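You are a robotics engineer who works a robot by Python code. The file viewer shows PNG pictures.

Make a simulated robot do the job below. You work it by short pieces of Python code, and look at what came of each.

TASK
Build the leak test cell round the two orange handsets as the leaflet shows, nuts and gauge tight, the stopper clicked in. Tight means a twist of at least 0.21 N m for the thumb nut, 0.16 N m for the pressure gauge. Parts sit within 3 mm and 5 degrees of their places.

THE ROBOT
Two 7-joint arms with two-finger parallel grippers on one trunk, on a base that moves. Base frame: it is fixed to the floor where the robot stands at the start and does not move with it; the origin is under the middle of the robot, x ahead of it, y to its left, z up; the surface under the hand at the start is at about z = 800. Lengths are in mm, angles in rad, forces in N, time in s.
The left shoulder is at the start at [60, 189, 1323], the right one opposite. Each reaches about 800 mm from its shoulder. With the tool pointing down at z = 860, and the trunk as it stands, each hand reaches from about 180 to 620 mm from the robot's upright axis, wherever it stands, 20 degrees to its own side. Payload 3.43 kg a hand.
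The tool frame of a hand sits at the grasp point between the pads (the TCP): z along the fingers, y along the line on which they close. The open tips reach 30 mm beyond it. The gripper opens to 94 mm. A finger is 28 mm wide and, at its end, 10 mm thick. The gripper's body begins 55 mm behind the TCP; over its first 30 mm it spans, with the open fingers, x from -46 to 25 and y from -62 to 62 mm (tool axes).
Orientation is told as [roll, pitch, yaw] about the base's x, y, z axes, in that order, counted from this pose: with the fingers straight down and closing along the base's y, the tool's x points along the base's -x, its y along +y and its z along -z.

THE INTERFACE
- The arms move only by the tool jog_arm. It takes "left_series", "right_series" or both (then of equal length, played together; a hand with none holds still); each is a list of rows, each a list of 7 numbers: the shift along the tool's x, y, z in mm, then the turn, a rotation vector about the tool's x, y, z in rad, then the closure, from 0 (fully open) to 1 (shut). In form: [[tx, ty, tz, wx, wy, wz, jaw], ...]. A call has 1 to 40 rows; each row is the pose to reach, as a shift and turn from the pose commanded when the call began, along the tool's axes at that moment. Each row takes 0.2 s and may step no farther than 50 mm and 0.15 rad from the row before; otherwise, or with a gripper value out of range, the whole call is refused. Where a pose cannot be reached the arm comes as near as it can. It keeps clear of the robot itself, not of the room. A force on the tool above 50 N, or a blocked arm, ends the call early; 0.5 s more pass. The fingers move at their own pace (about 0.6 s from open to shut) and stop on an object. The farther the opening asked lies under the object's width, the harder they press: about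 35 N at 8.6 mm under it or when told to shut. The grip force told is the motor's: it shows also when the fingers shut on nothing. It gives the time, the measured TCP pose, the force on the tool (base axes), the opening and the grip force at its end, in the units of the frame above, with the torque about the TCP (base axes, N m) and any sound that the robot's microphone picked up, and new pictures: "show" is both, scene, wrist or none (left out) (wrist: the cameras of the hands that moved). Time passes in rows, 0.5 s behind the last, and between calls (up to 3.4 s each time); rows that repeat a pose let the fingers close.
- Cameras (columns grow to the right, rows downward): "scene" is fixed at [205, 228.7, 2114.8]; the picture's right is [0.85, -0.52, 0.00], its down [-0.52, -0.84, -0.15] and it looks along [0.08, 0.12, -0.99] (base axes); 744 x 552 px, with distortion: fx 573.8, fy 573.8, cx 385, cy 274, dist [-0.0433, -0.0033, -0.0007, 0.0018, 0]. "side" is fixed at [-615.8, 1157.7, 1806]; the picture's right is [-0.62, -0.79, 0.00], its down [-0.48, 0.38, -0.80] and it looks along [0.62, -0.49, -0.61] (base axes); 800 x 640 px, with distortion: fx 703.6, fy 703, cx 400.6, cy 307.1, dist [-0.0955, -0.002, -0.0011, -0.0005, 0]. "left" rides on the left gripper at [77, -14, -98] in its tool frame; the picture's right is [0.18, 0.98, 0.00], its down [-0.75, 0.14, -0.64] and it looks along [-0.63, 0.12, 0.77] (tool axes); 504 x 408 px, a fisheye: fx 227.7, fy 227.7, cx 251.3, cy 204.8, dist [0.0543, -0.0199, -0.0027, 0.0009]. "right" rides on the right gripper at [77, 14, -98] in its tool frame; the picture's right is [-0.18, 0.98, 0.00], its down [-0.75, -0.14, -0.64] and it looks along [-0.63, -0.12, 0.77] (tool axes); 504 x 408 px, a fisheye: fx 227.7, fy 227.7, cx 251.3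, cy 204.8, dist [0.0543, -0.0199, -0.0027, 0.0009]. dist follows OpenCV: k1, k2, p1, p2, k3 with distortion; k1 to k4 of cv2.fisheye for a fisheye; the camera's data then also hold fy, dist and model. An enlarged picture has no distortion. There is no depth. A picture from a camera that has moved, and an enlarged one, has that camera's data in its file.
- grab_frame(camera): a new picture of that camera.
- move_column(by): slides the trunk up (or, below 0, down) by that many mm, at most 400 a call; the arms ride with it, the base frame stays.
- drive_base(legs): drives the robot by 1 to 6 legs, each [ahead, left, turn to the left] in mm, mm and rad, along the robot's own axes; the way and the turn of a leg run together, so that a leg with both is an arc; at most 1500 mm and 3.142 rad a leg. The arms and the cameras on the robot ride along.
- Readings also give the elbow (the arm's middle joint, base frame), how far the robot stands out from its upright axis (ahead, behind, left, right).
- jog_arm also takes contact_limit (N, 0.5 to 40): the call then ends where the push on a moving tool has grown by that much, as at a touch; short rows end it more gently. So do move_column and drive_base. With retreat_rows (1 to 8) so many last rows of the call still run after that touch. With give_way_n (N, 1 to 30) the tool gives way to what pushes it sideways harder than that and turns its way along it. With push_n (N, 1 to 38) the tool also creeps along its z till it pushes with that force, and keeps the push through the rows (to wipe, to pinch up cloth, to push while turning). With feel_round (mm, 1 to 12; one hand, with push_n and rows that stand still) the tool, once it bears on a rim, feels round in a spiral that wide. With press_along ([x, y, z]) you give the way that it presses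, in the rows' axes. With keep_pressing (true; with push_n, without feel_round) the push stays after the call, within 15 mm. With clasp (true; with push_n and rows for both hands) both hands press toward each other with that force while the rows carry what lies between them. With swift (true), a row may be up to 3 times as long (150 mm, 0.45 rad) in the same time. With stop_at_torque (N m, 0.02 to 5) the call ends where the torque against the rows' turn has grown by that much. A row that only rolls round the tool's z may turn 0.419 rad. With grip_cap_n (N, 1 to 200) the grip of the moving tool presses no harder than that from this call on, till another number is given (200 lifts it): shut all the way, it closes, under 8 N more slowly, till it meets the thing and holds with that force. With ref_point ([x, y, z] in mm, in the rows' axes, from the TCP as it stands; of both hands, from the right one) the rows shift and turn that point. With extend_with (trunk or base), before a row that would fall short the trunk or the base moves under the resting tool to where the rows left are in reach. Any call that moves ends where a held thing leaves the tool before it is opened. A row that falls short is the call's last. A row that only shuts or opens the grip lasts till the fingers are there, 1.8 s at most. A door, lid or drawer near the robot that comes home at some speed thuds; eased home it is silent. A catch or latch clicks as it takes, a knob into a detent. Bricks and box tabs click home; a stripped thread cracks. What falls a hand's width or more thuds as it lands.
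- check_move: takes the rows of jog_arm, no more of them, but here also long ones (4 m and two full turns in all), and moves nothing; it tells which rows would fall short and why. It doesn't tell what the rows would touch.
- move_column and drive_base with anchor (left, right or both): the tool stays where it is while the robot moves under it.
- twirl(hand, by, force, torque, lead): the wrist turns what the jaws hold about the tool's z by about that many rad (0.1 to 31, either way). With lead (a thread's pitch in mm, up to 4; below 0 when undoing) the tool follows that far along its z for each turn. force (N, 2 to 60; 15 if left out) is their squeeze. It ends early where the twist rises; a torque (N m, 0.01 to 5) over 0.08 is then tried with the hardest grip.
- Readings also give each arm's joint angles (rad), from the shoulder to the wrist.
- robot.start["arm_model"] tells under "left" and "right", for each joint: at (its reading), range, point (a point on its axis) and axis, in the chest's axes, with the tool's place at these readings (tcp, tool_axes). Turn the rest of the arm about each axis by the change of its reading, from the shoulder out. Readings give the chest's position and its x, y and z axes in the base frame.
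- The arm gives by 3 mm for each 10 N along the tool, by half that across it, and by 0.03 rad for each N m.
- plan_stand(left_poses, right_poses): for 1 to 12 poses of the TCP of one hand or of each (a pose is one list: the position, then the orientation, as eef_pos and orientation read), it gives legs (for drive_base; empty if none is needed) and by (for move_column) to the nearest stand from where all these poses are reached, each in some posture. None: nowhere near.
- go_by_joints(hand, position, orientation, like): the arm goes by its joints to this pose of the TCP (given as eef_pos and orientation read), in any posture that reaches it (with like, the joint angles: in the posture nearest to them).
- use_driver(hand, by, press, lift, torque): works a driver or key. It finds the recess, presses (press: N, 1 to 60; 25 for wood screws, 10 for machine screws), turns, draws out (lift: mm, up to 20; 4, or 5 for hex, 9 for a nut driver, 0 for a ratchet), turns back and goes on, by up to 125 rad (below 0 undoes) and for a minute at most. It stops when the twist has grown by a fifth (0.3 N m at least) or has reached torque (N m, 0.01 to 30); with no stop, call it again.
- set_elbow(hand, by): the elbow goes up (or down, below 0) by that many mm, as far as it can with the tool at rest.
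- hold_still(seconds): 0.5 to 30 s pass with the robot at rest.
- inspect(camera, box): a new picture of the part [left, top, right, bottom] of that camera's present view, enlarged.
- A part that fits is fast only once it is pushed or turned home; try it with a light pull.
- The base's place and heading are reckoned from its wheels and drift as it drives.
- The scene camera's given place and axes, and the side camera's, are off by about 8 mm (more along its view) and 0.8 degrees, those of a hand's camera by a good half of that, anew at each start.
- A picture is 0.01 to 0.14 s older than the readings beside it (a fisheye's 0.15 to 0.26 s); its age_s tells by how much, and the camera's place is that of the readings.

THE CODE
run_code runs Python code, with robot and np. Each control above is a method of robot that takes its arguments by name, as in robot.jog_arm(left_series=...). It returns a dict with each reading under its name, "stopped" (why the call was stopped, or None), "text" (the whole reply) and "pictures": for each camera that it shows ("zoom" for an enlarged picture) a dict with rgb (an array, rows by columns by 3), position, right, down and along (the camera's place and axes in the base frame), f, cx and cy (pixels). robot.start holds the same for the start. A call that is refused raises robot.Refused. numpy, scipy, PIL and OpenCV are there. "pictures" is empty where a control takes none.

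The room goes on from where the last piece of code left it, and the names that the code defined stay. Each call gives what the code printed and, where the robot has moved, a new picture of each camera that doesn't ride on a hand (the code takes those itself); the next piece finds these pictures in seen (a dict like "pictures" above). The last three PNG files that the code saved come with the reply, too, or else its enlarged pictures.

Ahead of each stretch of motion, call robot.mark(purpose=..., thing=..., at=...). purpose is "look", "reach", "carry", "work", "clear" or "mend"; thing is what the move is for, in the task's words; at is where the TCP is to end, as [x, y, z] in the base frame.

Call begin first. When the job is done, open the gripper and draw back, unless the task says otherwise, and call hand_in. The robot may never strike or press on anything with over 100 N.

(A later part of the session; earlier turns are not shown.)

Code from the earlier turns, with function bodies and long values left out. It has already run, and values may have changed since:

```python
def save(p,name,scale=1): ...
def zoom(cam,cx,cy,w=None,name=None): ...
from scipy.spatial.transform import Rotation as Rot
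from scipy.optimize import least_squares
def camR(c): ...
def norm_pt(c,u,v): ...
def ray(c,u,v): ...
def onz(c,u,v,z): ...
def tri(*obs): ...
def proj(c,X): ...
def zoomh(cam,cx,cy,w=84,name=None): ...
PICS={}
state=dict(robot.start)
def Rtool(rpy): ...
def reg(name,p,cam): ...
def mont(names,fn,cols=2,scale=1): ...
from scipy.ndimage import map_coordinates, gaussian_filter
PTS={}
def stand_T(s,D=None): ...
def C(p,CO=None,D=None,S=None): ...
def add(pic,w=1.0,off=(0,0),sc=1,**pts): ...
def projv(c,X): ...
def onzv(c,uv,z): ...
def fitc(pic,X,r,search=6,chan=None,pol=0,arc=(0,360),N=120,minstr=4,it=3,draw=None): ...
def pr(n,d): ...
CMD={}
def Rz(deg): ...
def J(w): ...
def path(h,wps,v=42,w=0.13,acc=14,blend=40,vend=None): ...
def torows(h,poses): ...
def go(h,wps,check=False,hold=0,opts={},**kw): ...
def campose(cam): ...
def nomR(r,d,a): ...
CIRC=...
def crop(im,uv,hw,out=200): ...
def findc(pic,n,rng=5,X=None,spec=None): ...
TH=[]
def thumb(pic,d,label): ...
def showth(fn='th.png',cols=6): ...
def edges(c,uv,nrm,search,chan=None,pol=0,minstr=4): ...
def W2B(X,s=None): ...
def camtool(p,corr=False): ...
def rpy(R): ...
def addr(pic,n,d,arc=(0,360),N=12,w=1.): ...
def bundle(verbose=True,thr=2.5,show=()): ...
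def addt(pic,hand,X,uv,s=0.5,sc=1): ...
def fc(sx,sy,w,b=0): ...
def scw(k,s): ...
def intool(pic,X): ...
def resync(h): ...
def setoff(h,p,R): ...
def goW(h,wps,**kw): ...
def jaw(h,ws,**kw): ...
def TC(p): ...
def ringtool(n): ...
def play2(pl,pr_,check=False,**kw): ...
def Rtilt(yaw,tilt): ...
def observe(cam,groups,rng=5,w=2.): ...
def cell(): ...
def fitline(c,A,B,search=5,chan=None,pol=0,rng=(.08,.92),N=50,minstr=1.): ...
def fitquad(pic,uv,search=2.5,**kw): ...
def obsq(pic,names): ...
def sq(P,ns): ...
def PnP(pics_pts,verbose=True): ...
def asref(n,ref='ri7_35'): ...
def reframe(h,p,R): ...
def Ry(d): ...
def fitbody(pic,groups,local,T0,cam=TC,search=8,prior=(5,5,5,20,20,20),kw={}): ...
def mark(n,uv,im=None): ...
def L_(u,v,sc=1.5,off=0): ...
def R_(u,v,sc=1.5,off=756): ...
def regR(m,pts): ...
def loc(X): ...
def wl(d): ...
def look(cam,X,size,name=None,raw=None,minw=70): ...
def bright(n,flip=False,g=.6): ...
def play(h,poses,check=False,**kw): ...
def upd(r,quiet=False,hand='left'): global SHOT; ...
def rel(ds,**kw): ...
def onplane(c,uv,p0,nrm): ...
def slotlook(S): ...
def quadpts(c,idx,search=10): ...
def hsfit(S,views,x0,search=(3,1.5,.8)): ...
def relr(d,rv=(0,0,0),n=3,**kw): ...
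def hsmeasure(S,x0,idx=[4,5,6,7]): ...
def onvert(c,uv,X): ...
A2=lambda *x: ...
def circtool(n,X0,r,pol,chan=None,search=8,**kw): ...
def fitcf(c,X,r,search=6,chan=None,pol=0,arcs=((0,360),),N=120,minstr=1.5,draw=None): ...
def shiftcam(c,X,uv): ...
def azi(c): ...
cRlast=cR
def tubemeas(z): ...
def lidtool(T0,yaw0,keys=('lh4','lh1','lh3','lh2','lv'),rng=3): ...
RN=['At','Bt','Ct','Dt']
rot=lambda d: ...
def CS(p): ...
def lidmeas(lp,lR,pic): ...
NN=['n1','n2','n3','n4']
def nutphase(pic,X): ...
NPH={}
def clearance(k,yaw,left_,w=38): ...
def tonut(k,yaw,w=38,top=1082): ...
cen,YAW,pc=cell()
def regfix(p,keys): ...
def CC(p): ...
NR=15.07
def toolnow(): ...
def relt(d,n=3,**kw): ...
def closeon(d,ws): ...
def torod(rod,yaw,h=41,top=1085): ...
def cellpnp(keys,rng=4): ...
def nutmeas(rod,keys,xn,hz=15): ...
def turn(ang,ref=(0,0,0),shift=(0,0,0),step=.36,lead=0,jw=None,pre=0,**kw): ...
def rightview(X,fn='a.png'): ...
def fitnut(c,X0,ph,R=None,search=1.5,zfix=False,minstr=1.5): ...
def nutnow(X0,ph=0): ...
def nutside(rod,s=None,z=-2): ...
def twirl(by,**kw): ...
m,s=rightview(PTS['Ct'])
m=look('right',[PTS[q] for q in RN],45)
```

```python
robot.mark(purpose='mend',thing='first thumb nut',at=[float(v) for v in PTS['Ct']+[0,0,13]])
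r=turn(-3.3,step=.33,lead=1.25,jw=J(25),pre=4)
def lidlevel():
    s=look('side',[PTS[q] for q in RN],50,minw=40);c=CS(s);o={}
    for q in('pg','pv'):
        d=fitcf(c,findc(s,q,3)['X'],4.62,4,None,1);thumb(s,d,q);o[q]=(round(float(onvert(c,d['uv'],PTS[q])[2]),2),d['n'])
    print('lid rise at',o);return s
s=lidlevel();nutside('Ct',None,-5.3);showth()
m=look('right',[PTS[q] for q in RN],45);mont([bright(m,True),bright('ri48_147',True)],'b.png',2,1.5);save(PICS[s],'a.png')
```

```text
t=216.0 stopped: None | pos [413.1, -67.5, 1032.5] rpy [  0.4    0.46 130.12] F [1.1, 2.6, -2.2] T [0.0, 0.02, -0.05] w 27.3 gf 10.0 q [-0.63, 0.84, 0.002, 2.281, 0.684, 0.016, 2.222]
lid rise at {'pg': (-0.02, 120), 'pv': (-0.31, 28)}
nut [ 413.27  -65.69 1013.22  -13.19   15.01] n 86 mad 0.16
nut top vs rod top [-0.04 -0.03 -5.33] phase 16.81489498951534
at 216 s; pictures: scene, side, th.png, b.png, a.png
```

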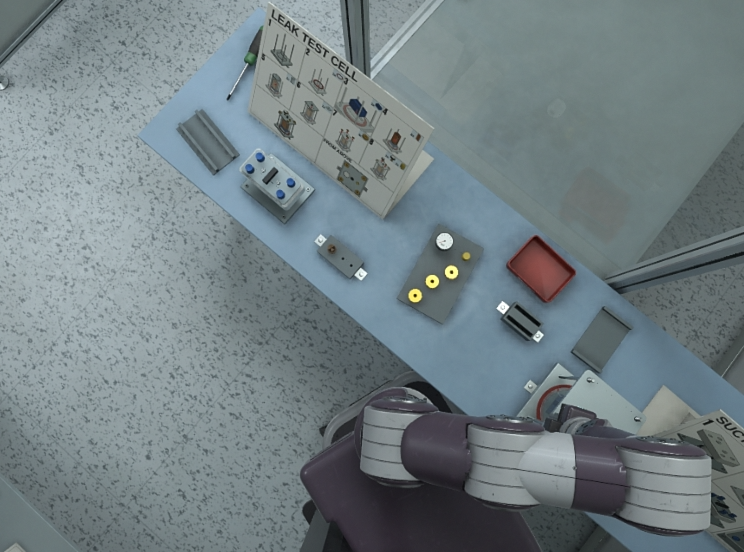

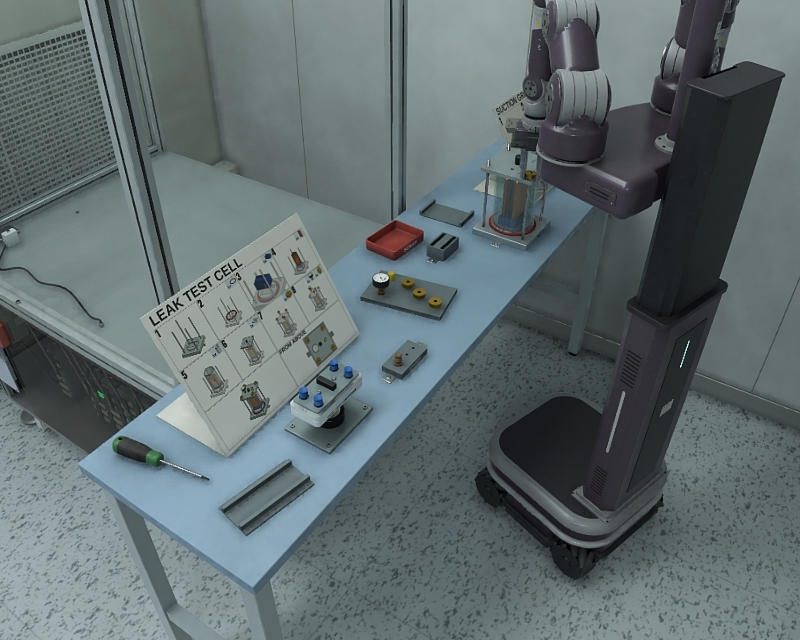

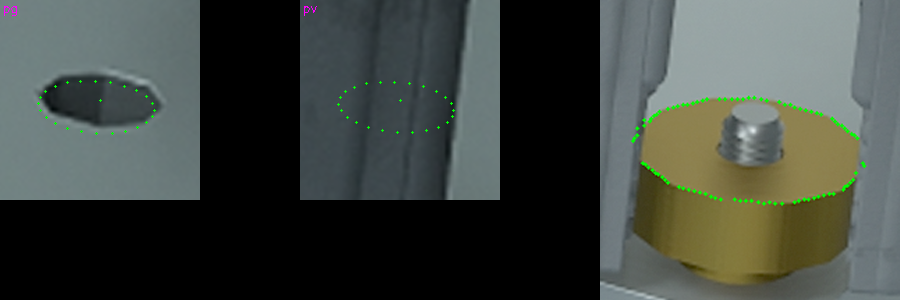

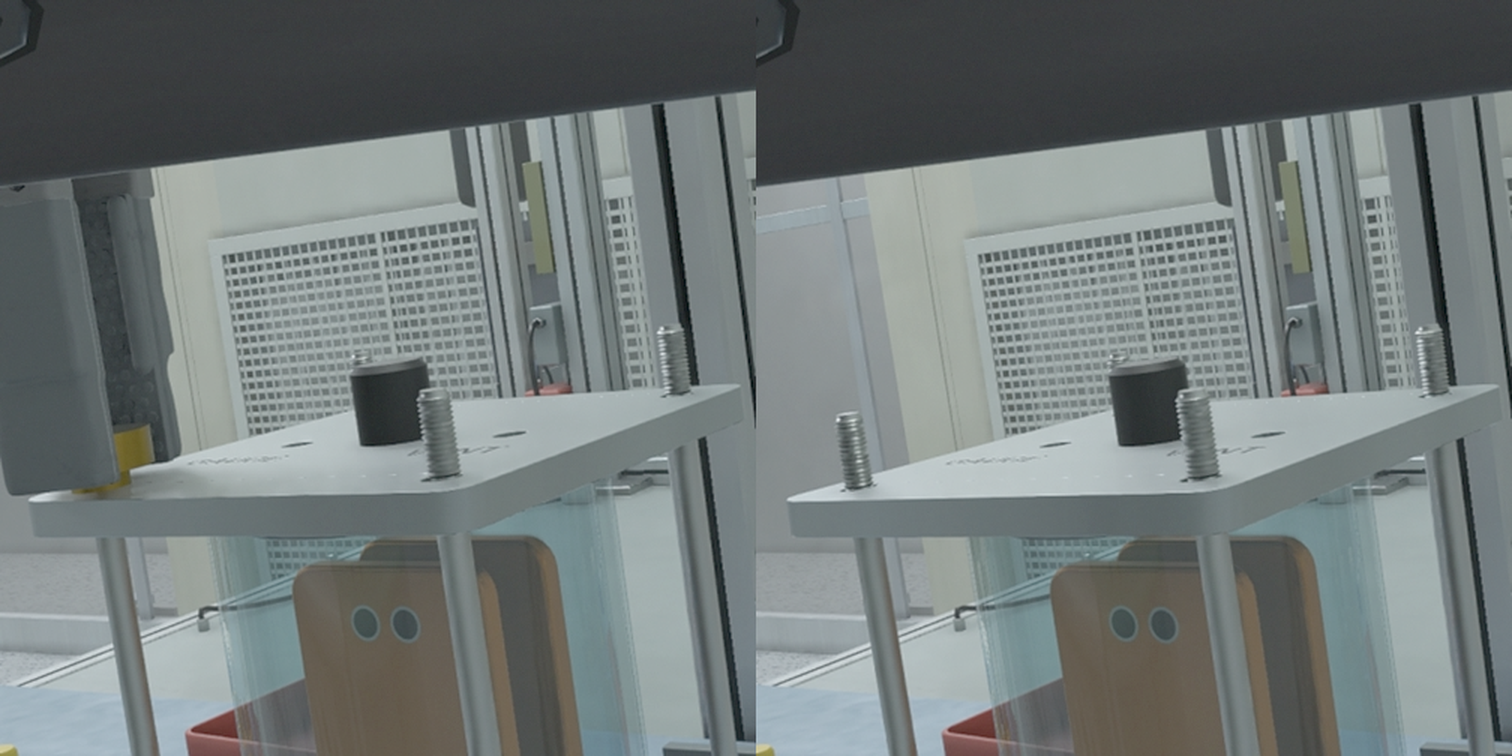

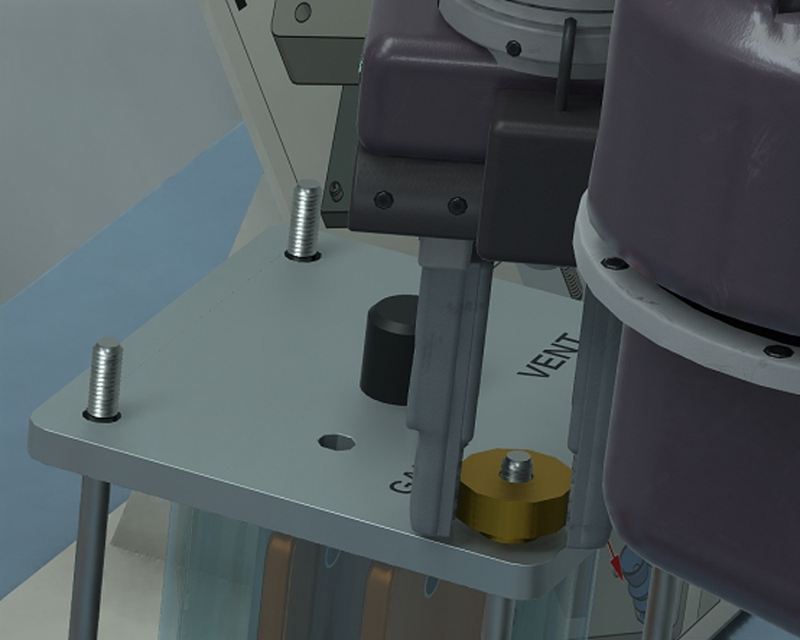

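```python
print(CMD['left'][0],rpy(CMD['left'][1]))
reframe('left',PTS['Ct']+[0,0,-5.33+19.0],Rz(130.0))
robot.mark(purpose='clear',thing='first thumb nut',at=[float(v) for v in PTS['Ct']+[0,0,55]])
r=jaw('left',[32,38])
k='n4';ny=NPH[k]+30
def fetch(k,ny,name):
    robot.mark(purpose='reach',thing=name,at=[float(v) for v in PTS[k]+[0,0,19]])
    ps=tonut(k,ny);ck=robot.check_move(left_series=torows('left',ps));print(len(ps),ck['text'])
    assert 'every row' in ck['text']
    r=play('left',ps);pt,Rt=toolnow();x,q=nutnow(Rt.T@(PTS[k]-pt));print('rpy',rpy(Rt));return x
s=look('scene',[PTS[k] for k in NN+['g','st']],40,minw=40);print([(findc(s,q,3)['X']-PTS[q])[:2] for q in('n1','n2','n4','g')])
x=fetch(k,ny,'second thumb nut');showth()
```

```text
[ 413.61  -66.72 1033.38] [  0.    0.  129.9]
t=216.8 stopped: None | pos [413.4, -68.3, 1031.0] rpy [  0.4    0.34 129.66] F [0.0, -0.4, 0.3] T [0.01, 0.01, 0.01] w 37.5 gf 0.2 q [-0.63, 0.859, -0.033, 2.297, 0.67, 0.016, 2.229]
    {'left_mean force': [0.52, 0.63, -0.41]}
[array([0.02, 0.02]), array([0.05, 0.02]), array([ 0.06, -0.01]), array([-0.04, -0.02])]
19 every row is in reach
t=221.6 stopped: None | pos [346.0, 294.2, 860.5] rpy [-0.46  0.29 31.34] F [-0.2, 0.7, 0.7] T [0.02, 0.01, 0.01] w 37.5 gf 0.1 q [0.81, 0.778, 1.117, 1.372, -0.063, -0.12, -0.195]
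nut [-0.31  0.4  34.19 -0.05 15.07] n 110 mad 0.32
rpy [-0.44  0.23 31.73]
at 222 s; pictures: scene, side, th.png
```

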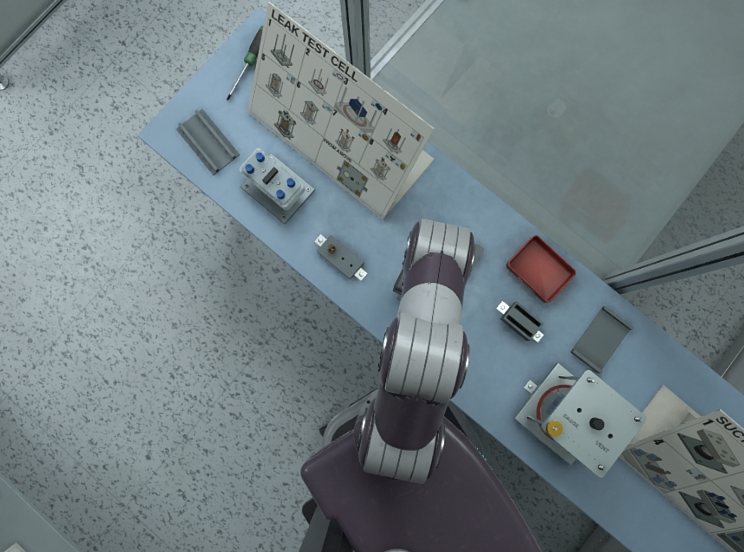

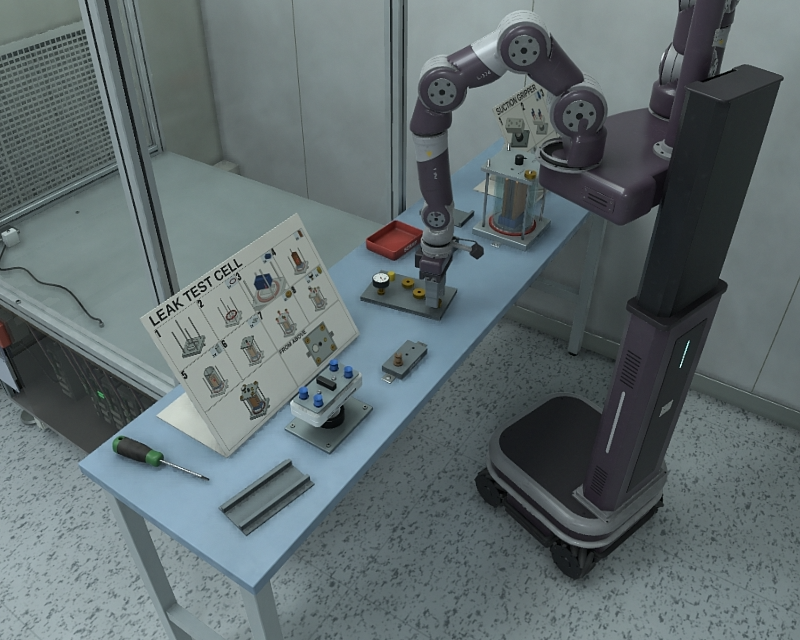

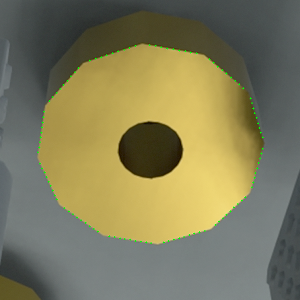

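```python
def grab(x):
    r=relt((x[0],x[1],x[2]-19.2),4,contact_limit=4)
    x,q=nutnow([0,0,19])
    assert not r['stopped'] and abs(x[0])<2.2 and abs(x[1])<2.5 and 16.5<x[2]<22,'off'
    r=jaw('left',[32,23,23]);x,q=nutnow(x[:3]);assert state['left_grasp_force']>10;return x
def cellpnp(keys,rng=4):
    ob=[]
    for k_ in keys:
        try:
            q=look('left',PTS[k_],16,minw=36)
            if k_ in RN:
                d=findc(q,k_,1.2 if len(ob)>=2 else 3,spec=(3.0,-1,None));d=fitcf(q,d['X'] if abs(d['r']-3)<.4 else PTS[k_],3.0,5,None,-1,minstr=1)
            else: d=findc(q,k_,rng)
            ok=d['n']>45 and d['mad']<.5 and abs(d['r']-CIRC[k_][0])<.4
            thumb(q,d,k_);print(k_,'n',d['n'],'D %.2f mad %.2f'%(2*d['r'],d['mad']),'' if ok else 'SKIP')
            if ok: ob.append((q,PTS[k_],d['uv'],1.))
            if ok and len(ob)<=2: PnP(ob,False)
        except Exception as e: print(k_,'not seen')
    return PnP(ob)
def nutmeas(rod,keys,xn,hz=15):
    pt,Rt=cellpnp(keys);X=PTS[rod];col=pt+Rt@(xn[:3]+[0,0,hz]);e=loc(col)-loc(X)
    print('tool',loc(pt)-loc(X),rpy(Rt),'tip',e,'target in tool',Rt.T@(X-pt));rightview(X)
    w=np.cross(X-cRlast['position'],[0,0,1]);w/=np.linalg.norm(w);print('expected px offset in right view',(col-X)@w*20,-(col-X)[2]*20,'right=',(w@Ry(YAW))[:2]);showth();return e,pt,Rt
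xn=grab(x)
robot.mark(purpose='carry',thing='second thumb nut',at=[float(v) for v in PTS['Bt']+[0,0,35]])
T=PTS['Bt']-Rz(60)@np.r_[xn[:2],0]
r=play('left',torod(T,60,h=xn[2]+15+6))
e,pt,Rt=nutmeas('Bt',['pv','pg','At','Dt','Ct'],xn)
```

```text
t=223.3 stopped: None | pos [346.5, 291.7, 846.5] rpy [-0.46  0.29 31.34] F [-0.5, 0.1, 0.3] T [0.04, 0.02, 0.04] w 37.5 gf 0.1 q [0.805, 0.838, 1.114, 1.328, -0.059, -0.131, -0.192]
nut [-1.08  0.43 18.45 -0.04 15.07] n 103 mad 0.38
t=224.5 stopped: None | pos [346.2, 291.5, 846.2] rpy [-0.4   0.4  31.51] F [-1.1, 0.2, 1.5] T [0.02, 0.04, 0.03] w 27.3 gf 17.4 q [0.803, 0.84, 1.114, 1.325, -0.049, -0.127, -0.202]
    {'left_mean force': [-0.13, -0.27, 0.17]}
nut [-1.34 -0.06 18.78 -6.18 15.07] n 83 mad 0.19
t=227.5 stopped: None | pos [415.6, 137.2, 1072.0] rpy [-0.23  0.29 46.29] F [0.0, -0.9, -0.5] T [0.01, 0.02, 0.01] w 27.3 gf 17.5 q [0.11, 0.667, -0.096, 2.58, -0.433, -0.014, 1.14]
    {'left hand out of reach, approached as far as the arm can': 'row 10 (row 10: joint 4 at its end (1 is at the shoulder); short by 8.0 mm and 0.0 rad)'}
pv n 0 D 9.24 mad nan SKIP
pg n 100 D 9.51 mad 0.07 
At n 118 D 6.00 mad 0.09 
Dt n 0 D 6.00 mad nan SKIP
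Ct not seen
pnp [ 1.93 -0.64 -0.88 -0.01  0.95  0.75] res [ 0.06  0.34 -0.41 -0.75]
tool [-49.86 309.34  53.25] [-0.25  0.14 46.65] tip [-48.66 309.76  19.47] target in tool [ 103.13 -295.6    54.78]
expected px offset in right view -5907.666929330331 -389.3095154464186 right= [ 0.48 -0.88]
at 228 s; pictures: scene, side, a.png, th.png
```

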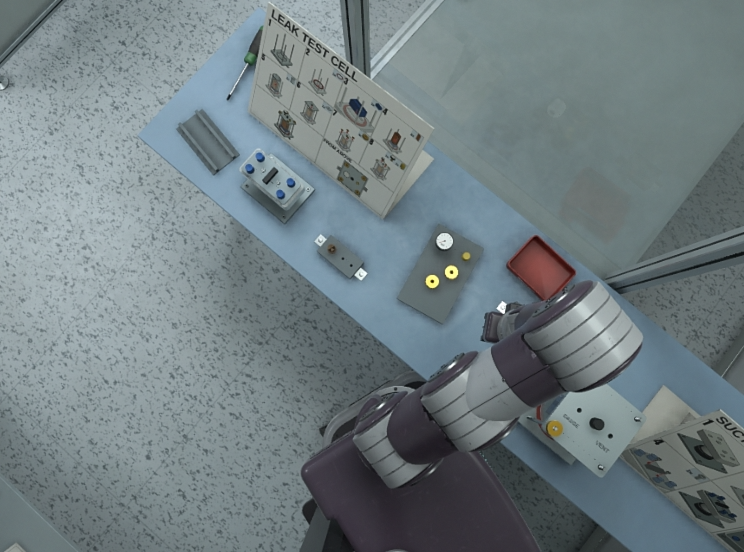

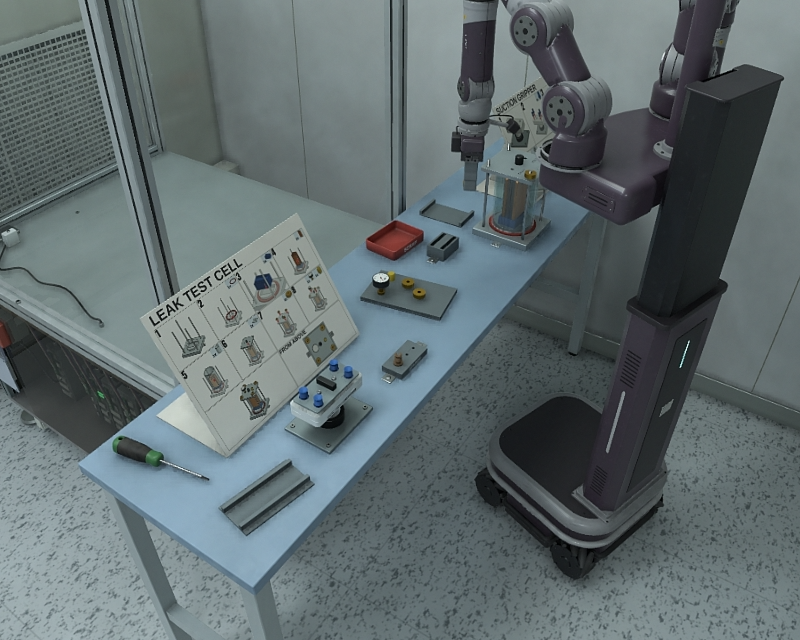

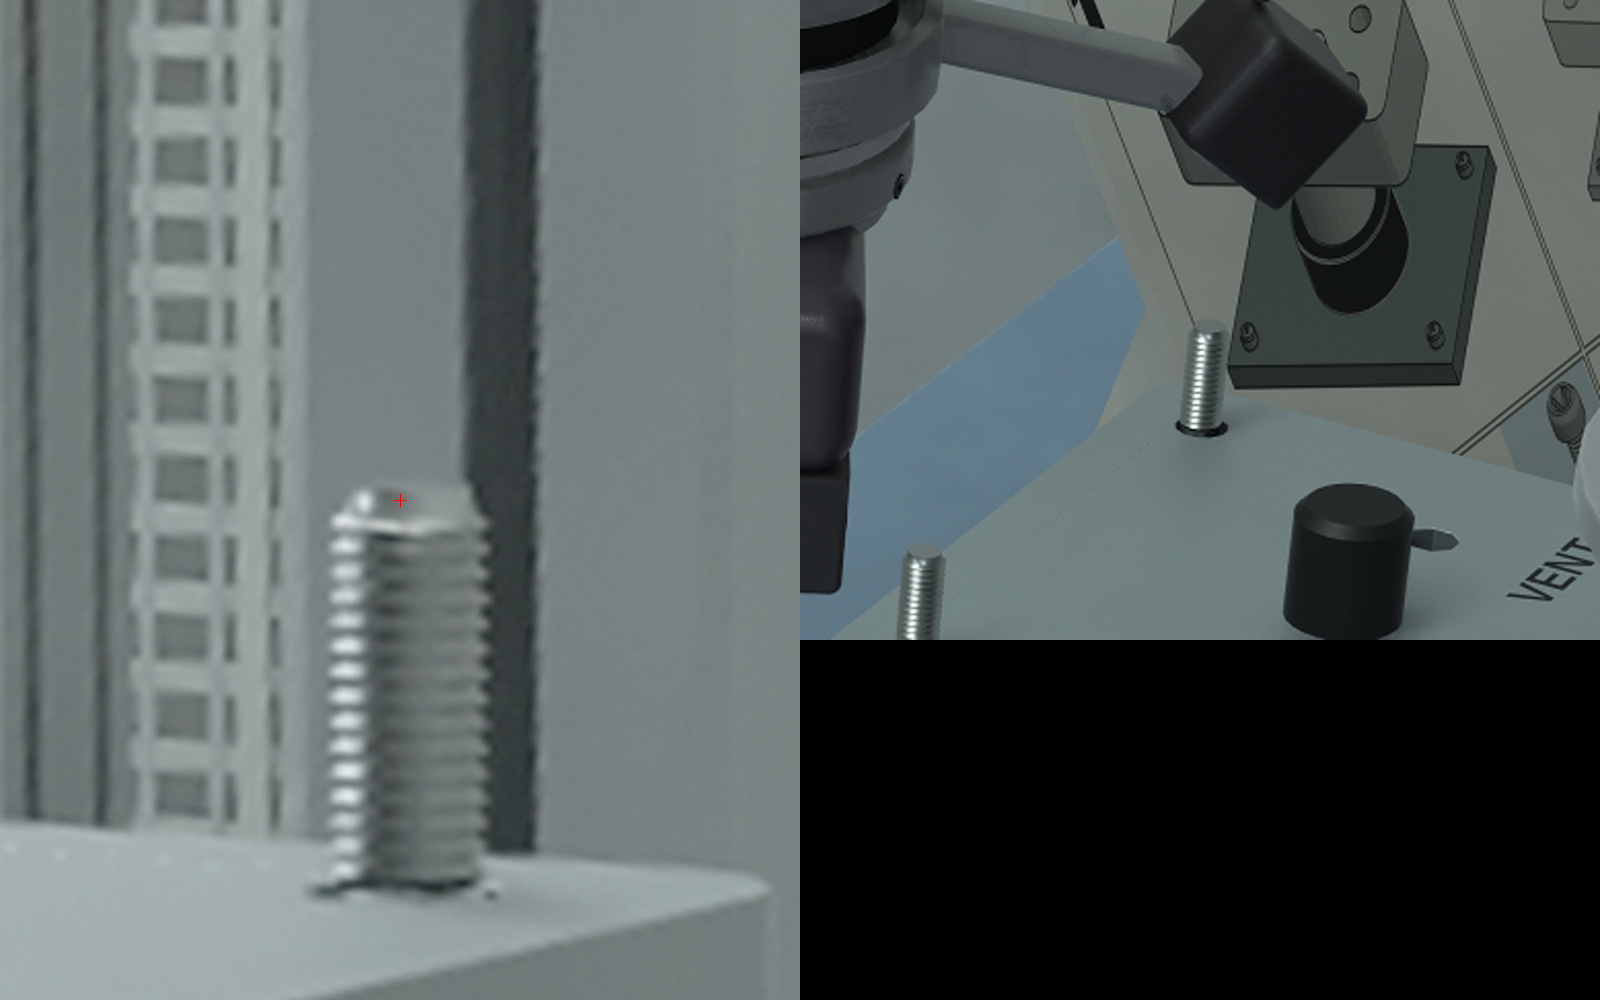

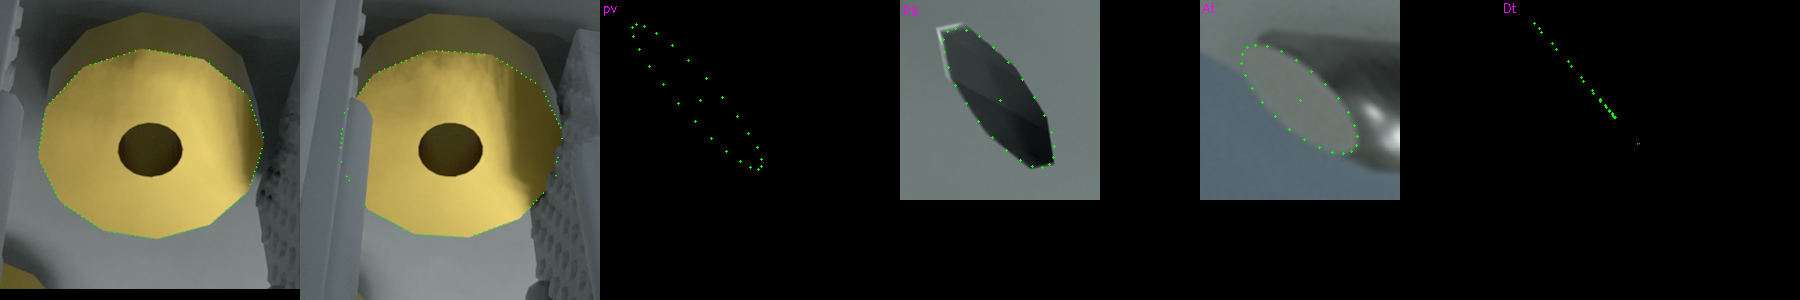

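```python
reframe('left',pt,Rz(rpy(Rt)[2]))
ps=path('left',[([T[0],T[1],1088],Rz(60)),(T+[0,0,xn[2]+15+13],Rz(60))],blend=20,acc=12)
ck=robot.check_move(left_series=torows('left',ps));print(len(ps),ck['text'])
if 'every row' in ck['text']:
    r=play('left',ps);xn,q=nutnow(xn[:3],xn[3])
    e,pt,Rt=nutmeas('Bt',['pv','pg','At','Dt','Ct'],xn)
```

```text
12 left hand would fall short: row 1, 2, 3, 4, 5, 6, 7, 8, 9, 10, 11, 12 (row 1: joint 4 at its end (1 is at the shoulder); short by 8.0 mm and 0.0 rad; another posture of the arm reaches the last pose; with extend_with the robot looks for a place from which the rows are in reach)
at 228 s; pictures: scene, side
```

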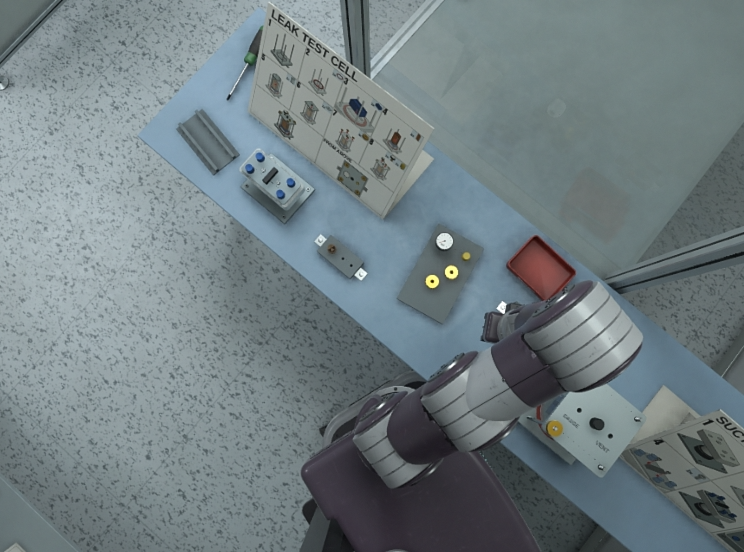

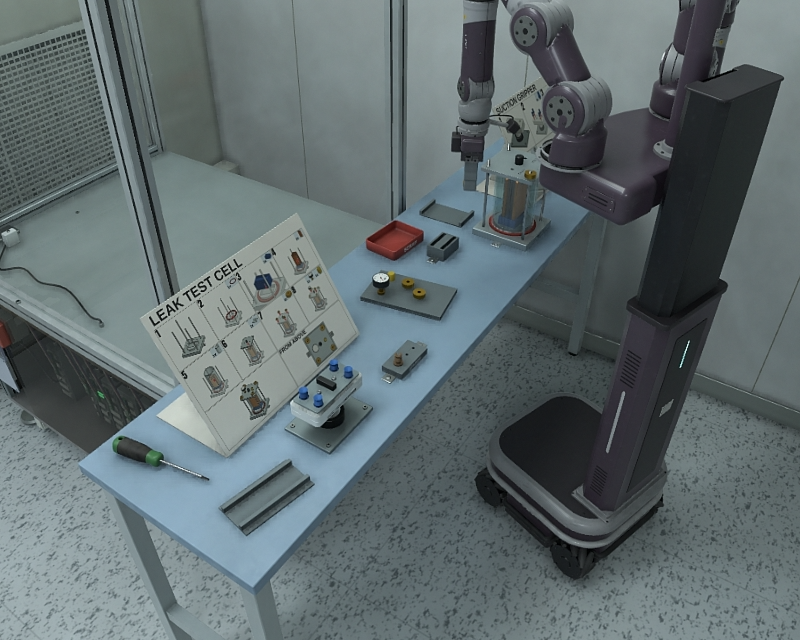

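```python
c0,Rc,j0=CMD['left']
for nm,d,R in[('stay',(0,0,0),Rc),('+x10',(10,0,0),Rc),('+x40',(40,0,0),Rc),('up',(0,0,20),Rc),('down',(0,0,-20),Rc),('-y',(0,-20,0),Rc),('+y',(0,20,0),Rc),('x,-y',(30,-20,3),Rc),('tilt',(20,0,0),Rot.from_euler('y',-3,degrees=True).as_matrix()@Rc)]:
    print(nm,robot.check_move(left_series=torows('left',[(c0+d,R,j0)]))['text'][:150])
```

```text
stay every row is in reach
+x10 left hand would fall short: row 1 (row 1: joint 4 at its end (1 is at the shoulder); short by 11.0 mm and 0.0 rad; another posture of the arm reaches 
+x40 left hand would fall short: row 1 (row 1: joint 4 at its end (1 is at the shoulder); short by 40.0 mm and 0.0 rad; another posture of the arm reaches 
up left hand would fall short: row 1 (row 1: joint 4 at its end (1 is at the shoulder); short by 21.0 mm and 0.0 rad; another posture of the arm reaches 
down every row is in reach
-y every row is in reach
+y left hand would fall short: row 1 (row 1: joint 4 at its end (1 is at the shoulder); short by 20.0 mm and 0.0 rad; another posture of the arm reaches 
x,-y left hand would fall short: row 1 (row 1: joint 4 at its end (1 is at the shoulder); short by 36.0 mm and 0.0 rad; another posture of the arm reaches 
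tilt every row is in reach
at 228 s; pictures: scene, side
```

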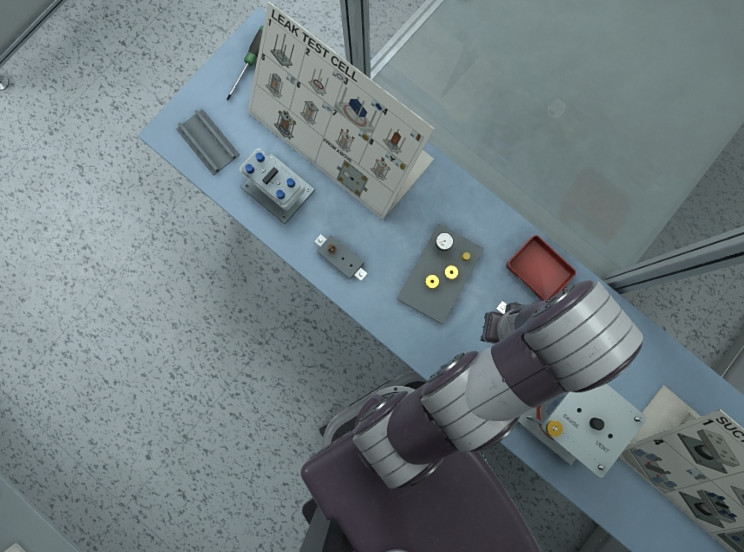

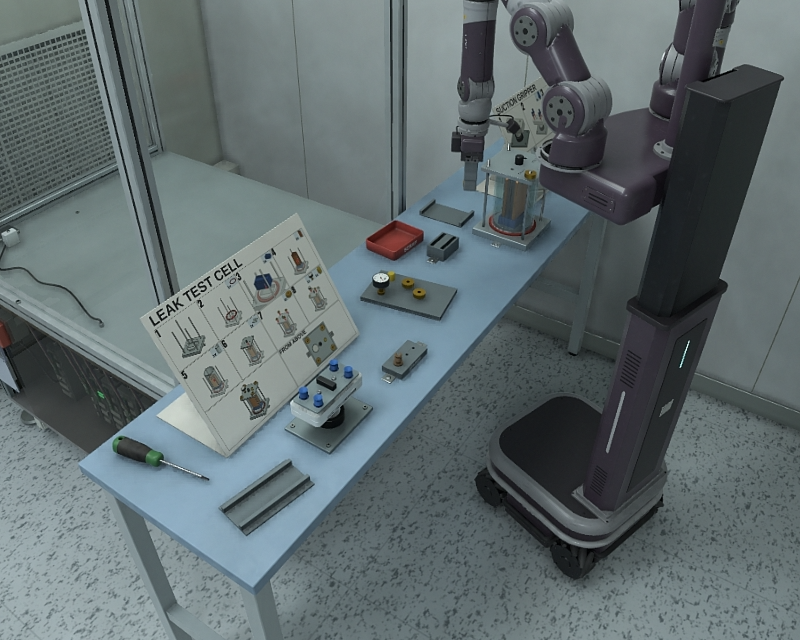

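```python
import inspect as _i
c0,Rc,j0=CMD['left']
T=PTS['Bt']-Rz(60)@np.r_[xn[:2],0]; hz=xn[2]+15+13
cands={
 'a':([(c0+[0,-40,2],None),([T[0],T[1],1085],Rz(60)),(T+[0,0,hz],Rz(60))],[25,18]),
 'b':([(c0+[0,-100,5],None),([T[0],T[1],1085],Rz(60)),(T+[0,0,hz],Rz(60))],[50,18]),
 'c':([(c0+[10,-80,0],None),([T[0],T[1],1082],Rz(60)),(T+[0,0,hz],Rz(60))],[40,16]),
 'd':([(c0+[0,-60,-4],None),([T[0],T[1],1080],Rz(60)),(T+[0,0,hz],Rz(60))],[30,14]),
}
PS={}
for k,(w,b) in cands.items():
    ps=path('left',w,blend=b,acc=12);PS[k]=ps
    print(k,len(ps),robot.check_move(left_series=torows('left',ps))['text'][:400])
```

```text
a 12 left hand would fall short: row 3, 4, 5, 6, 7, 8, 9, 10, 11, 12 (row 3: joint 4 at its end (1 is at the shoulder); short by 29.0 mm and 0.017 rad; another posture of the arm reaches the last pose; with extend_with the robot looks for a place from which the rows are in reach)
b 12 left hand would fall short: row 4, 5, 6, 7, 8, 9, 10, 11, 12 (row 4: joint 4, 7 at its end (1 is at the shoulder); short by 29.0 mm and 0.017 rad; another posture of the arm reaches the last pose; with extend_with the robot looks for a place from which the rows are in reach)
c 12 left hand would fall short: row 4, 5, 6, 7, 8, 9, 10, 11, 12 (row 4: joint 4, 7 at its end (1 is at the shoulder); short by 36.0 mm and 0.017 rad; another posture of the arm reaches the last pose; with extend_with the robot looks for a place from which the rows are in reach)
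d 12 left hand would fall short: row 4, 5, 6, 7, 8, 9, 10, 11, 12 (row 4: joint 4 at its end (1 is at the shoulder); short by 37.0 mm and 0.035 rad; another posture of the arm reaches the last pose; with extend_with the robot looks for a place from which the rows are in reach)
at 228 s; pictures: scene, side
```

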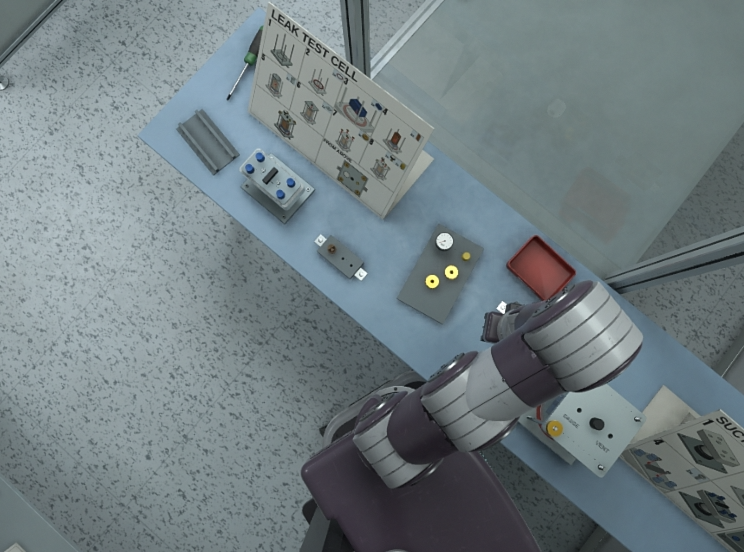

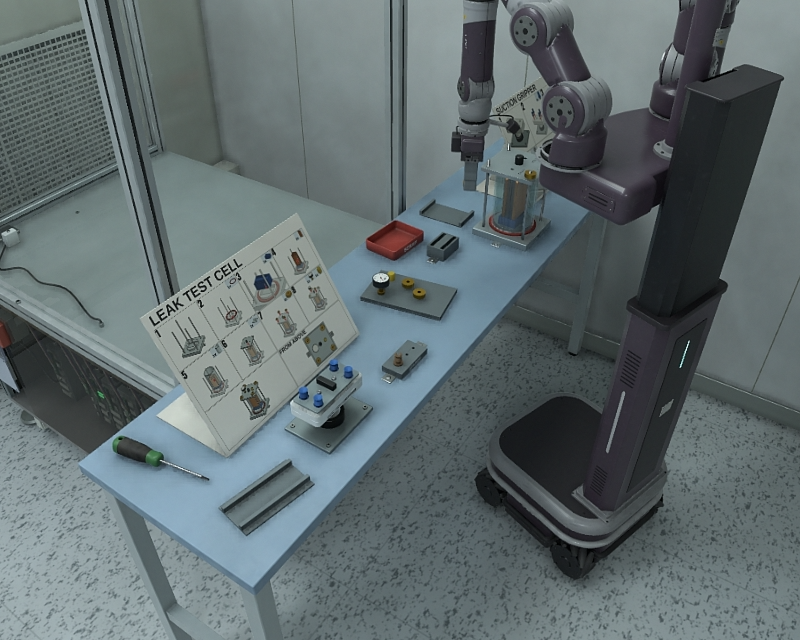

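```python
AM=robot.start['arm_model']['left']
def FK(q,h='left'):
    A=robot.start['arm_model'][h];P=np.array(A['point'],float);ax=np.array(A['axis'],float);ax/=np.linalg.norm(ax,axis=1)[:,None]
    R=np.eye(3);t=np.zeros(3);pts=[]
    for i in range(7):
        pts.append(R@P[i]+t);Ri=Rot.from_rotvec(ax[i]*(q[i]-A['at'][i])).as_matrix();t=R@(P[i]-Ri@P[i])+t;R=R@Ri
    Ca=np.array(state['chest axes']).T;cp=np.array(state['chest position'])
    return cp+Ca@(R@np.array(A['tcp'])+t),Ca@R@np.array(A['tool_axes']).T,np.array([cp+Ca@p for p in pts])
q=np.array(state['left_joint angles']);p,R,pts=FK(q);print(p,rpy(R),pts)
lo,hi=np.array(AM['range']).T
def IK(p,R,q0,j3):
    def f(q):
        a,b,_=FK(q);return np.r_[a-p,Rot.from_matrix(b@R.T).as_rotvec()*300,(q[2]-j3)*300,q[4]*3]
    s=least_squares(f,q0);return s.x,np.abs(s.fun).max()
for j3 in np.arange(-.4,1.65,.2):
    x,e=IK(c0,Rc,q,j3);print(np.round(x,2),round(e,2),FK(x)[2][3])
```

```text
[ 416.51  137.44 1072.21] [-0.32  0.04 46.44] [[ 171.75  113.04 1208.41]
 [ 171.72  112.94 1308.41]
 [ 269.4   122.9  1433.13]
 [ 383.82  134.7  1547.98]
 [ 417.51  138.26 1461.05]
 [ 415.74  138.33 1277.2 ]
 [ 416.03  137.99 1207.21]]
[ 0.11  0.82 -0.4   2.73 -0.06 -0.01  0.77] 0.22 [ 383.21  134.76 1547.45]
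[ 0.11  0.72 -0.2   2.63 -0.05 -0.01  0.76] 0.16 [ 384.99  135.   1547.67]
[ 0.11  0.62 -0.    2.53 -0.05 -0.01  0.76] 0.27 [ 382.57  134.66 1547.37]
[0.11 0.5  0.2  2.42 0.05 0.02 0.66] 0.14 [ 375.94  134.08 1546.49]
[0.11 0.38 0.4  2.3  0.02 0.06 0.69] 0.06 [ 365.42  133.01 1544.71]
[0.11 0.25 0.6  2.18 0.01 0.11 0.7 ] 0.03 [ 351.32  131.54 1541.65]
[0.11 0.11 0.8  2.06 0.01 0.18 0.7 ] 0.02 [ 334.13  129.74 1536.82]
[ 0.11 -0.04  1.    1.93  0.    0.25  0.7 ] 0.01 [ 314.46  127.68 1529.74]
[ 0.11 -0.19  1.2   1.79  0.    0.34  0.71] 0.01 [ 292.98  125.43 1519.95]
[ 0.11 -0.36  1.4   1.66  0.    0.44  0.71] 0.01 [ 270.46  123.08 1507.08]
[ 0.11 -0.53  1.6   1.53  0.    0.54  0.71] 0.01 [ 247.7   120.71 1490.88]
at 228 s; pictures: none, as the robot has not moved
```

```python
robot.mark(purpose='mend',thing='thumb nut',at=[float(v) for v in c0])
r=robot.set_elbow(hand='left',by=-15);upd(r);print(r['text'][:900])
for k,ps in PS.items(): print(k,len(ps),robot.check_move(left_series=torows('left',ps))['text'][:300])
```

```text
t=227.9 stopped: None | pos [416.3, 138.4, 1071.1] rpy [-0.11  0.29 46.29] F [-0.2, 1.1, -0.5] T [-0.02, -0.03, 0.0] w 27.3 gf 16.8 q [0.11, 0.668, -0.091, 2.576, -0.431, -0.014, 1.134]
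clock: 227.9
left_eef_pos: [416.3, 138.4, 1071.1]
left_orientation: [-0.002, 0.005, 0.808]
left_wrist_force: [-0.2, 1.1, -0.5]
left_ft_torque: [-0.02, -0.03, 0.0]
left_grip_width: 27.3
left_grasp_force: 16.8
left_joint angles: [0.11, 0.668, -0.091, 2.576, -0.431, -0.014, 1.134]
left_elbow: [385.9, 136.7, 1549.8]
right_eef_pos: [318.1, -370.3, 1035.1]
right_orientation: [0.001, -0.79, 1.024]
right_wrist_force: [0.1, 0.5, 1.1]
right_ft_torque: [-0.01, -0.03, -0.01]
right_grip_width: 94.3
right_grasp_force: 0.0
right_joint angles: [1.257, 0.045, 1.459, 1.489, 0.757, 0.892, -2.998]
right_elbow: [219.8, -424.3, 1442.1]
trunk travel left (down, up): [-881.0, 109.0]
robot x, y, heading: [110.5, -71.6, -0.009]
stands out: [361.0, 252.0, 266.0, 480.0]
chest position: [111.4, -74.7, 1307.8]
chest axes: [[1.0, -0.0065, -0.0008], [0.0065, 1.0, 0.0005], [0.0008, -0.0005, 1.0]]
a 12 left hand would fall short: row 3, 4, 5, 6, 7, 8, 9, 10, 11, 12 (row 3: joint 4 at its end (1 is at the shoulder); short by 29.0 mm and 0.017 rad; another posture of the arm reaches the last pose; with extend_with the robot looks for a place from which the rows are in reach)
b 12 left hand would fall short: row 4, 5, 6, 7, 8, 9, 10, 11, 12 (row 4: joint 4, 7 at its end (1 is at the shoulder); short by 29.0 mm and 0.017 rad; another posture of the arm reaches the last pose; with extend_with the robot looks for a place from which the rows are in reach)
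c 12 left hand would fall short: row 4, 5, 6, 7, 8, 9, 10, 11, 12 (row 4: joint 4, 7 at its end (1 is at the shoulder); short by 36.0 mm and 0.017 rad; another posture of the arm reaches the last pose; with extend_with the robot looks for a place from which the rows are in reach)
d 12 left hand would fall short: row 4, 5, 6, 7, 8, 9, 10, 11, 12 (row 4: joint 4 at its end (1 is at the shoulder); short by 36.0 mm and 0.035 rad; another posture of the arm reaches the last pose; with extend_with the robot looks for a place from which the rows are in reach)
at 228 s; pictures: scene, side
```

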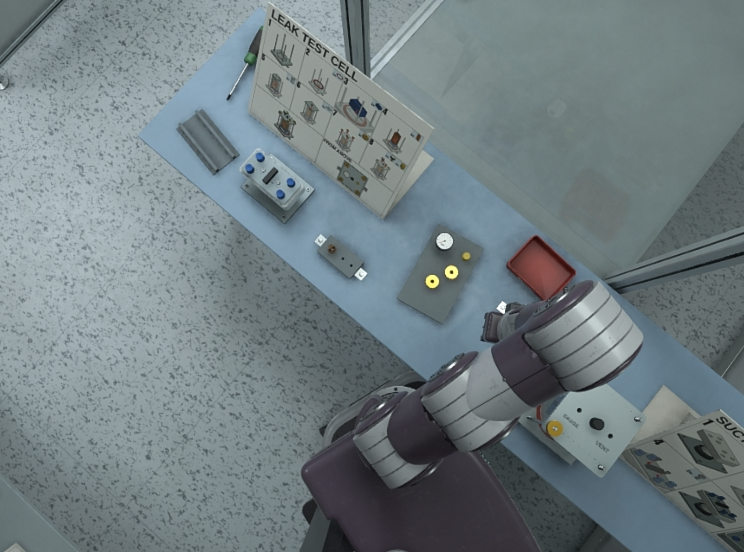

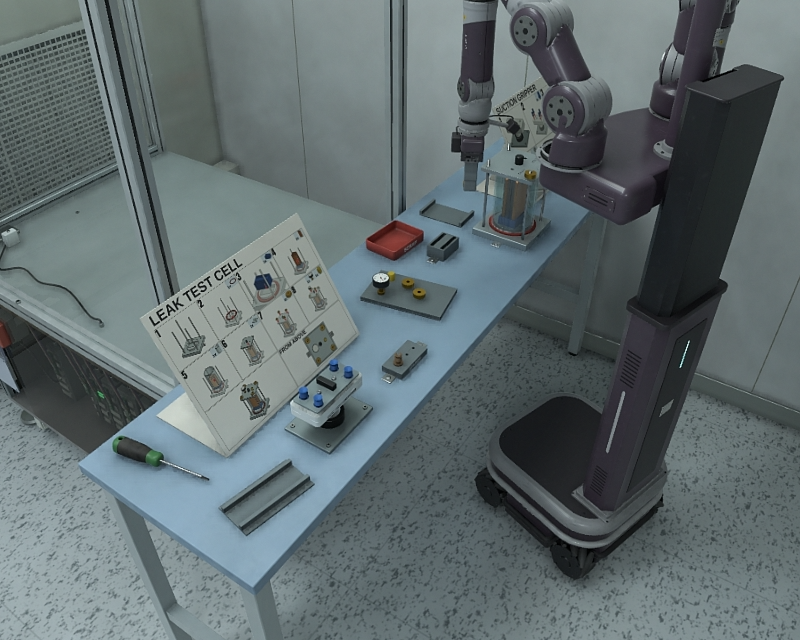

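```python
q=np.array(state['left_joint angles'])
tgt=np.array([T[0],T[1],1076.])
for j3 in (0.2,.45,.7):
    qe,e=IK(tgt,Rz(60),np.array([-0.57,0.75,0.45,1.4,0,0.5,1.6]),j3);print(np.round(qe,2),e)
    for t in np.linspace(0,1,11):
        p,R,_=FK(q+(qe-q)*t);print('  ',np.round(p),np.round(rpy(R),1))
```

```text
[-0.57  0.81  0.2   1.46  0.    0.67  1.62] 0.005143313525064165
   [ 416.  137. 1071.] [-0.2  0.1 46.2]
   [ 443.  127. 1068.] [ 0.6 -1.1 47.6]
   [ 469.  112. 1065.] [ 1.1 -2.2 49.1]
   [ 492.   92. 1063.] [ 1.3 -3.1 50.6]
   [ 513.   68. 1062.] [ 1.3 -3.6 52.2]
   [ 531.   40. 1063.] [ 1.1 -3.9 53.7]
   [ 545.    9. 1064.] [ 0.8 -3.8 55.2]
   [ 556.  -25. 1065.] [ 0.5 -3.3 56.6]
   [ 562.  -62. 1068.] [ 0.2 -2.5 57.9]
   [ 563. -101. 1072.] [ 0.  -1.4 59.1]
   [ 559. -141. 1076.] [-0. -0. 60.]
[-0.57  0.69  0.45  1.29  0.    0.71  1.63] 0.004897778329970739
   [ 416.  137. 1071.] [-0.2  0.1 46.2]
   [ 444.  127. 1067.] [ 0.7 -1.2 47.6]
   [ 471.  112. 1064.] [ 1.2 -2.4 49.1]
   [ 495.   92. 1063.] [ 1.4 -3.2 50.7]
   [ 517.   68. 1062.] [ 1.4 -3.8 52.2]
   [ 535.   40. 1062.] [ 1.2 -4.1 53.8]
   [ 549.    9. 1063.] [ 0.8 -4.  55.3]
   [ 559.  -26. 1065.] [ 0.5 -3.5 56.7]
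   [ 564.  -63. 1068.] [ 0.2 -2.7 58. ]
   [ 564. -101. 1071.] [ 0.  -1.5 59.1]
   [ 559. -141. 1076.] [-0. -0. 60.]
[-0.57  0.59  0.7   1.09  0.    0.77  1.63] 0.004588989936270796
   [ 416.  137. 1071.] [-0.2  0.1 46.2]
   [ 446.  128. 1067.] [ 0.7 -1.3 47.6]
   [ 474.  113. 1064.] [ 1.3 -2.6 49.1]
   [ 500.   93. 1062.] [ 1.6 -3.5 50.7]
   [ 522.   69. 1061.] [ 1.5 -4.2 52.3]
   [ 540.   40. 1061.] [ 1.3 -4.4 53.9]
   [ 554.    8. 1062.] [ 0.9 -4.3 55.5]
   [ 564.  -27. 1064.] [ 0.5 -3.8 56.9]
   [ 568.  -64. 1067.] [ 0.2 -2.9 58.1]
   [ 566. -102. 1071.] [ 0.  -1.6 59.2]
   [ 559. -141. 1076.] [-0. -0. 60.]
at 228 s; pictures: none, as the robot has not moved
```

```python
tgt=np.array([T[0],T[1],1092.]);qe,e=IK(tgt,Rz(60),np.array([-0.57,0.75,0.45,1.4,0,0.5,1.6]),.55)
robot.mark(purpose='carry',thing='thumb nut',at=[float(v) for v in T+[0,0,xn[2]+15]])
r=robot.go_by_joints(hand='left',position=[float(v) for v in tgt],orientation=[0,0,float(np.radians(60))],like=[float(v) for v in qe]);upd(r)
CMD['left']=[tgt,Rz(60),CMD['left'][2]]
print([l for l in r['text'].split('\n') if l.split(':')[0] not in robot.start])
e,pt,Rt=nutmeas('Bt',['pv','pg','Dt','At'],xn)
```

```text
Traceback (most recent call last):
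  File "code99", line 3, in <module>
    r=robot.go_by_joints(hand='left',position=[float(v) for v in tgt],orientation=[0,0,float(np.radians(60))],like=[float(v) for v in qe]);upd(r)
Refused: it found no way there; nothing moved
at 228 s; pictures: scene, side
```

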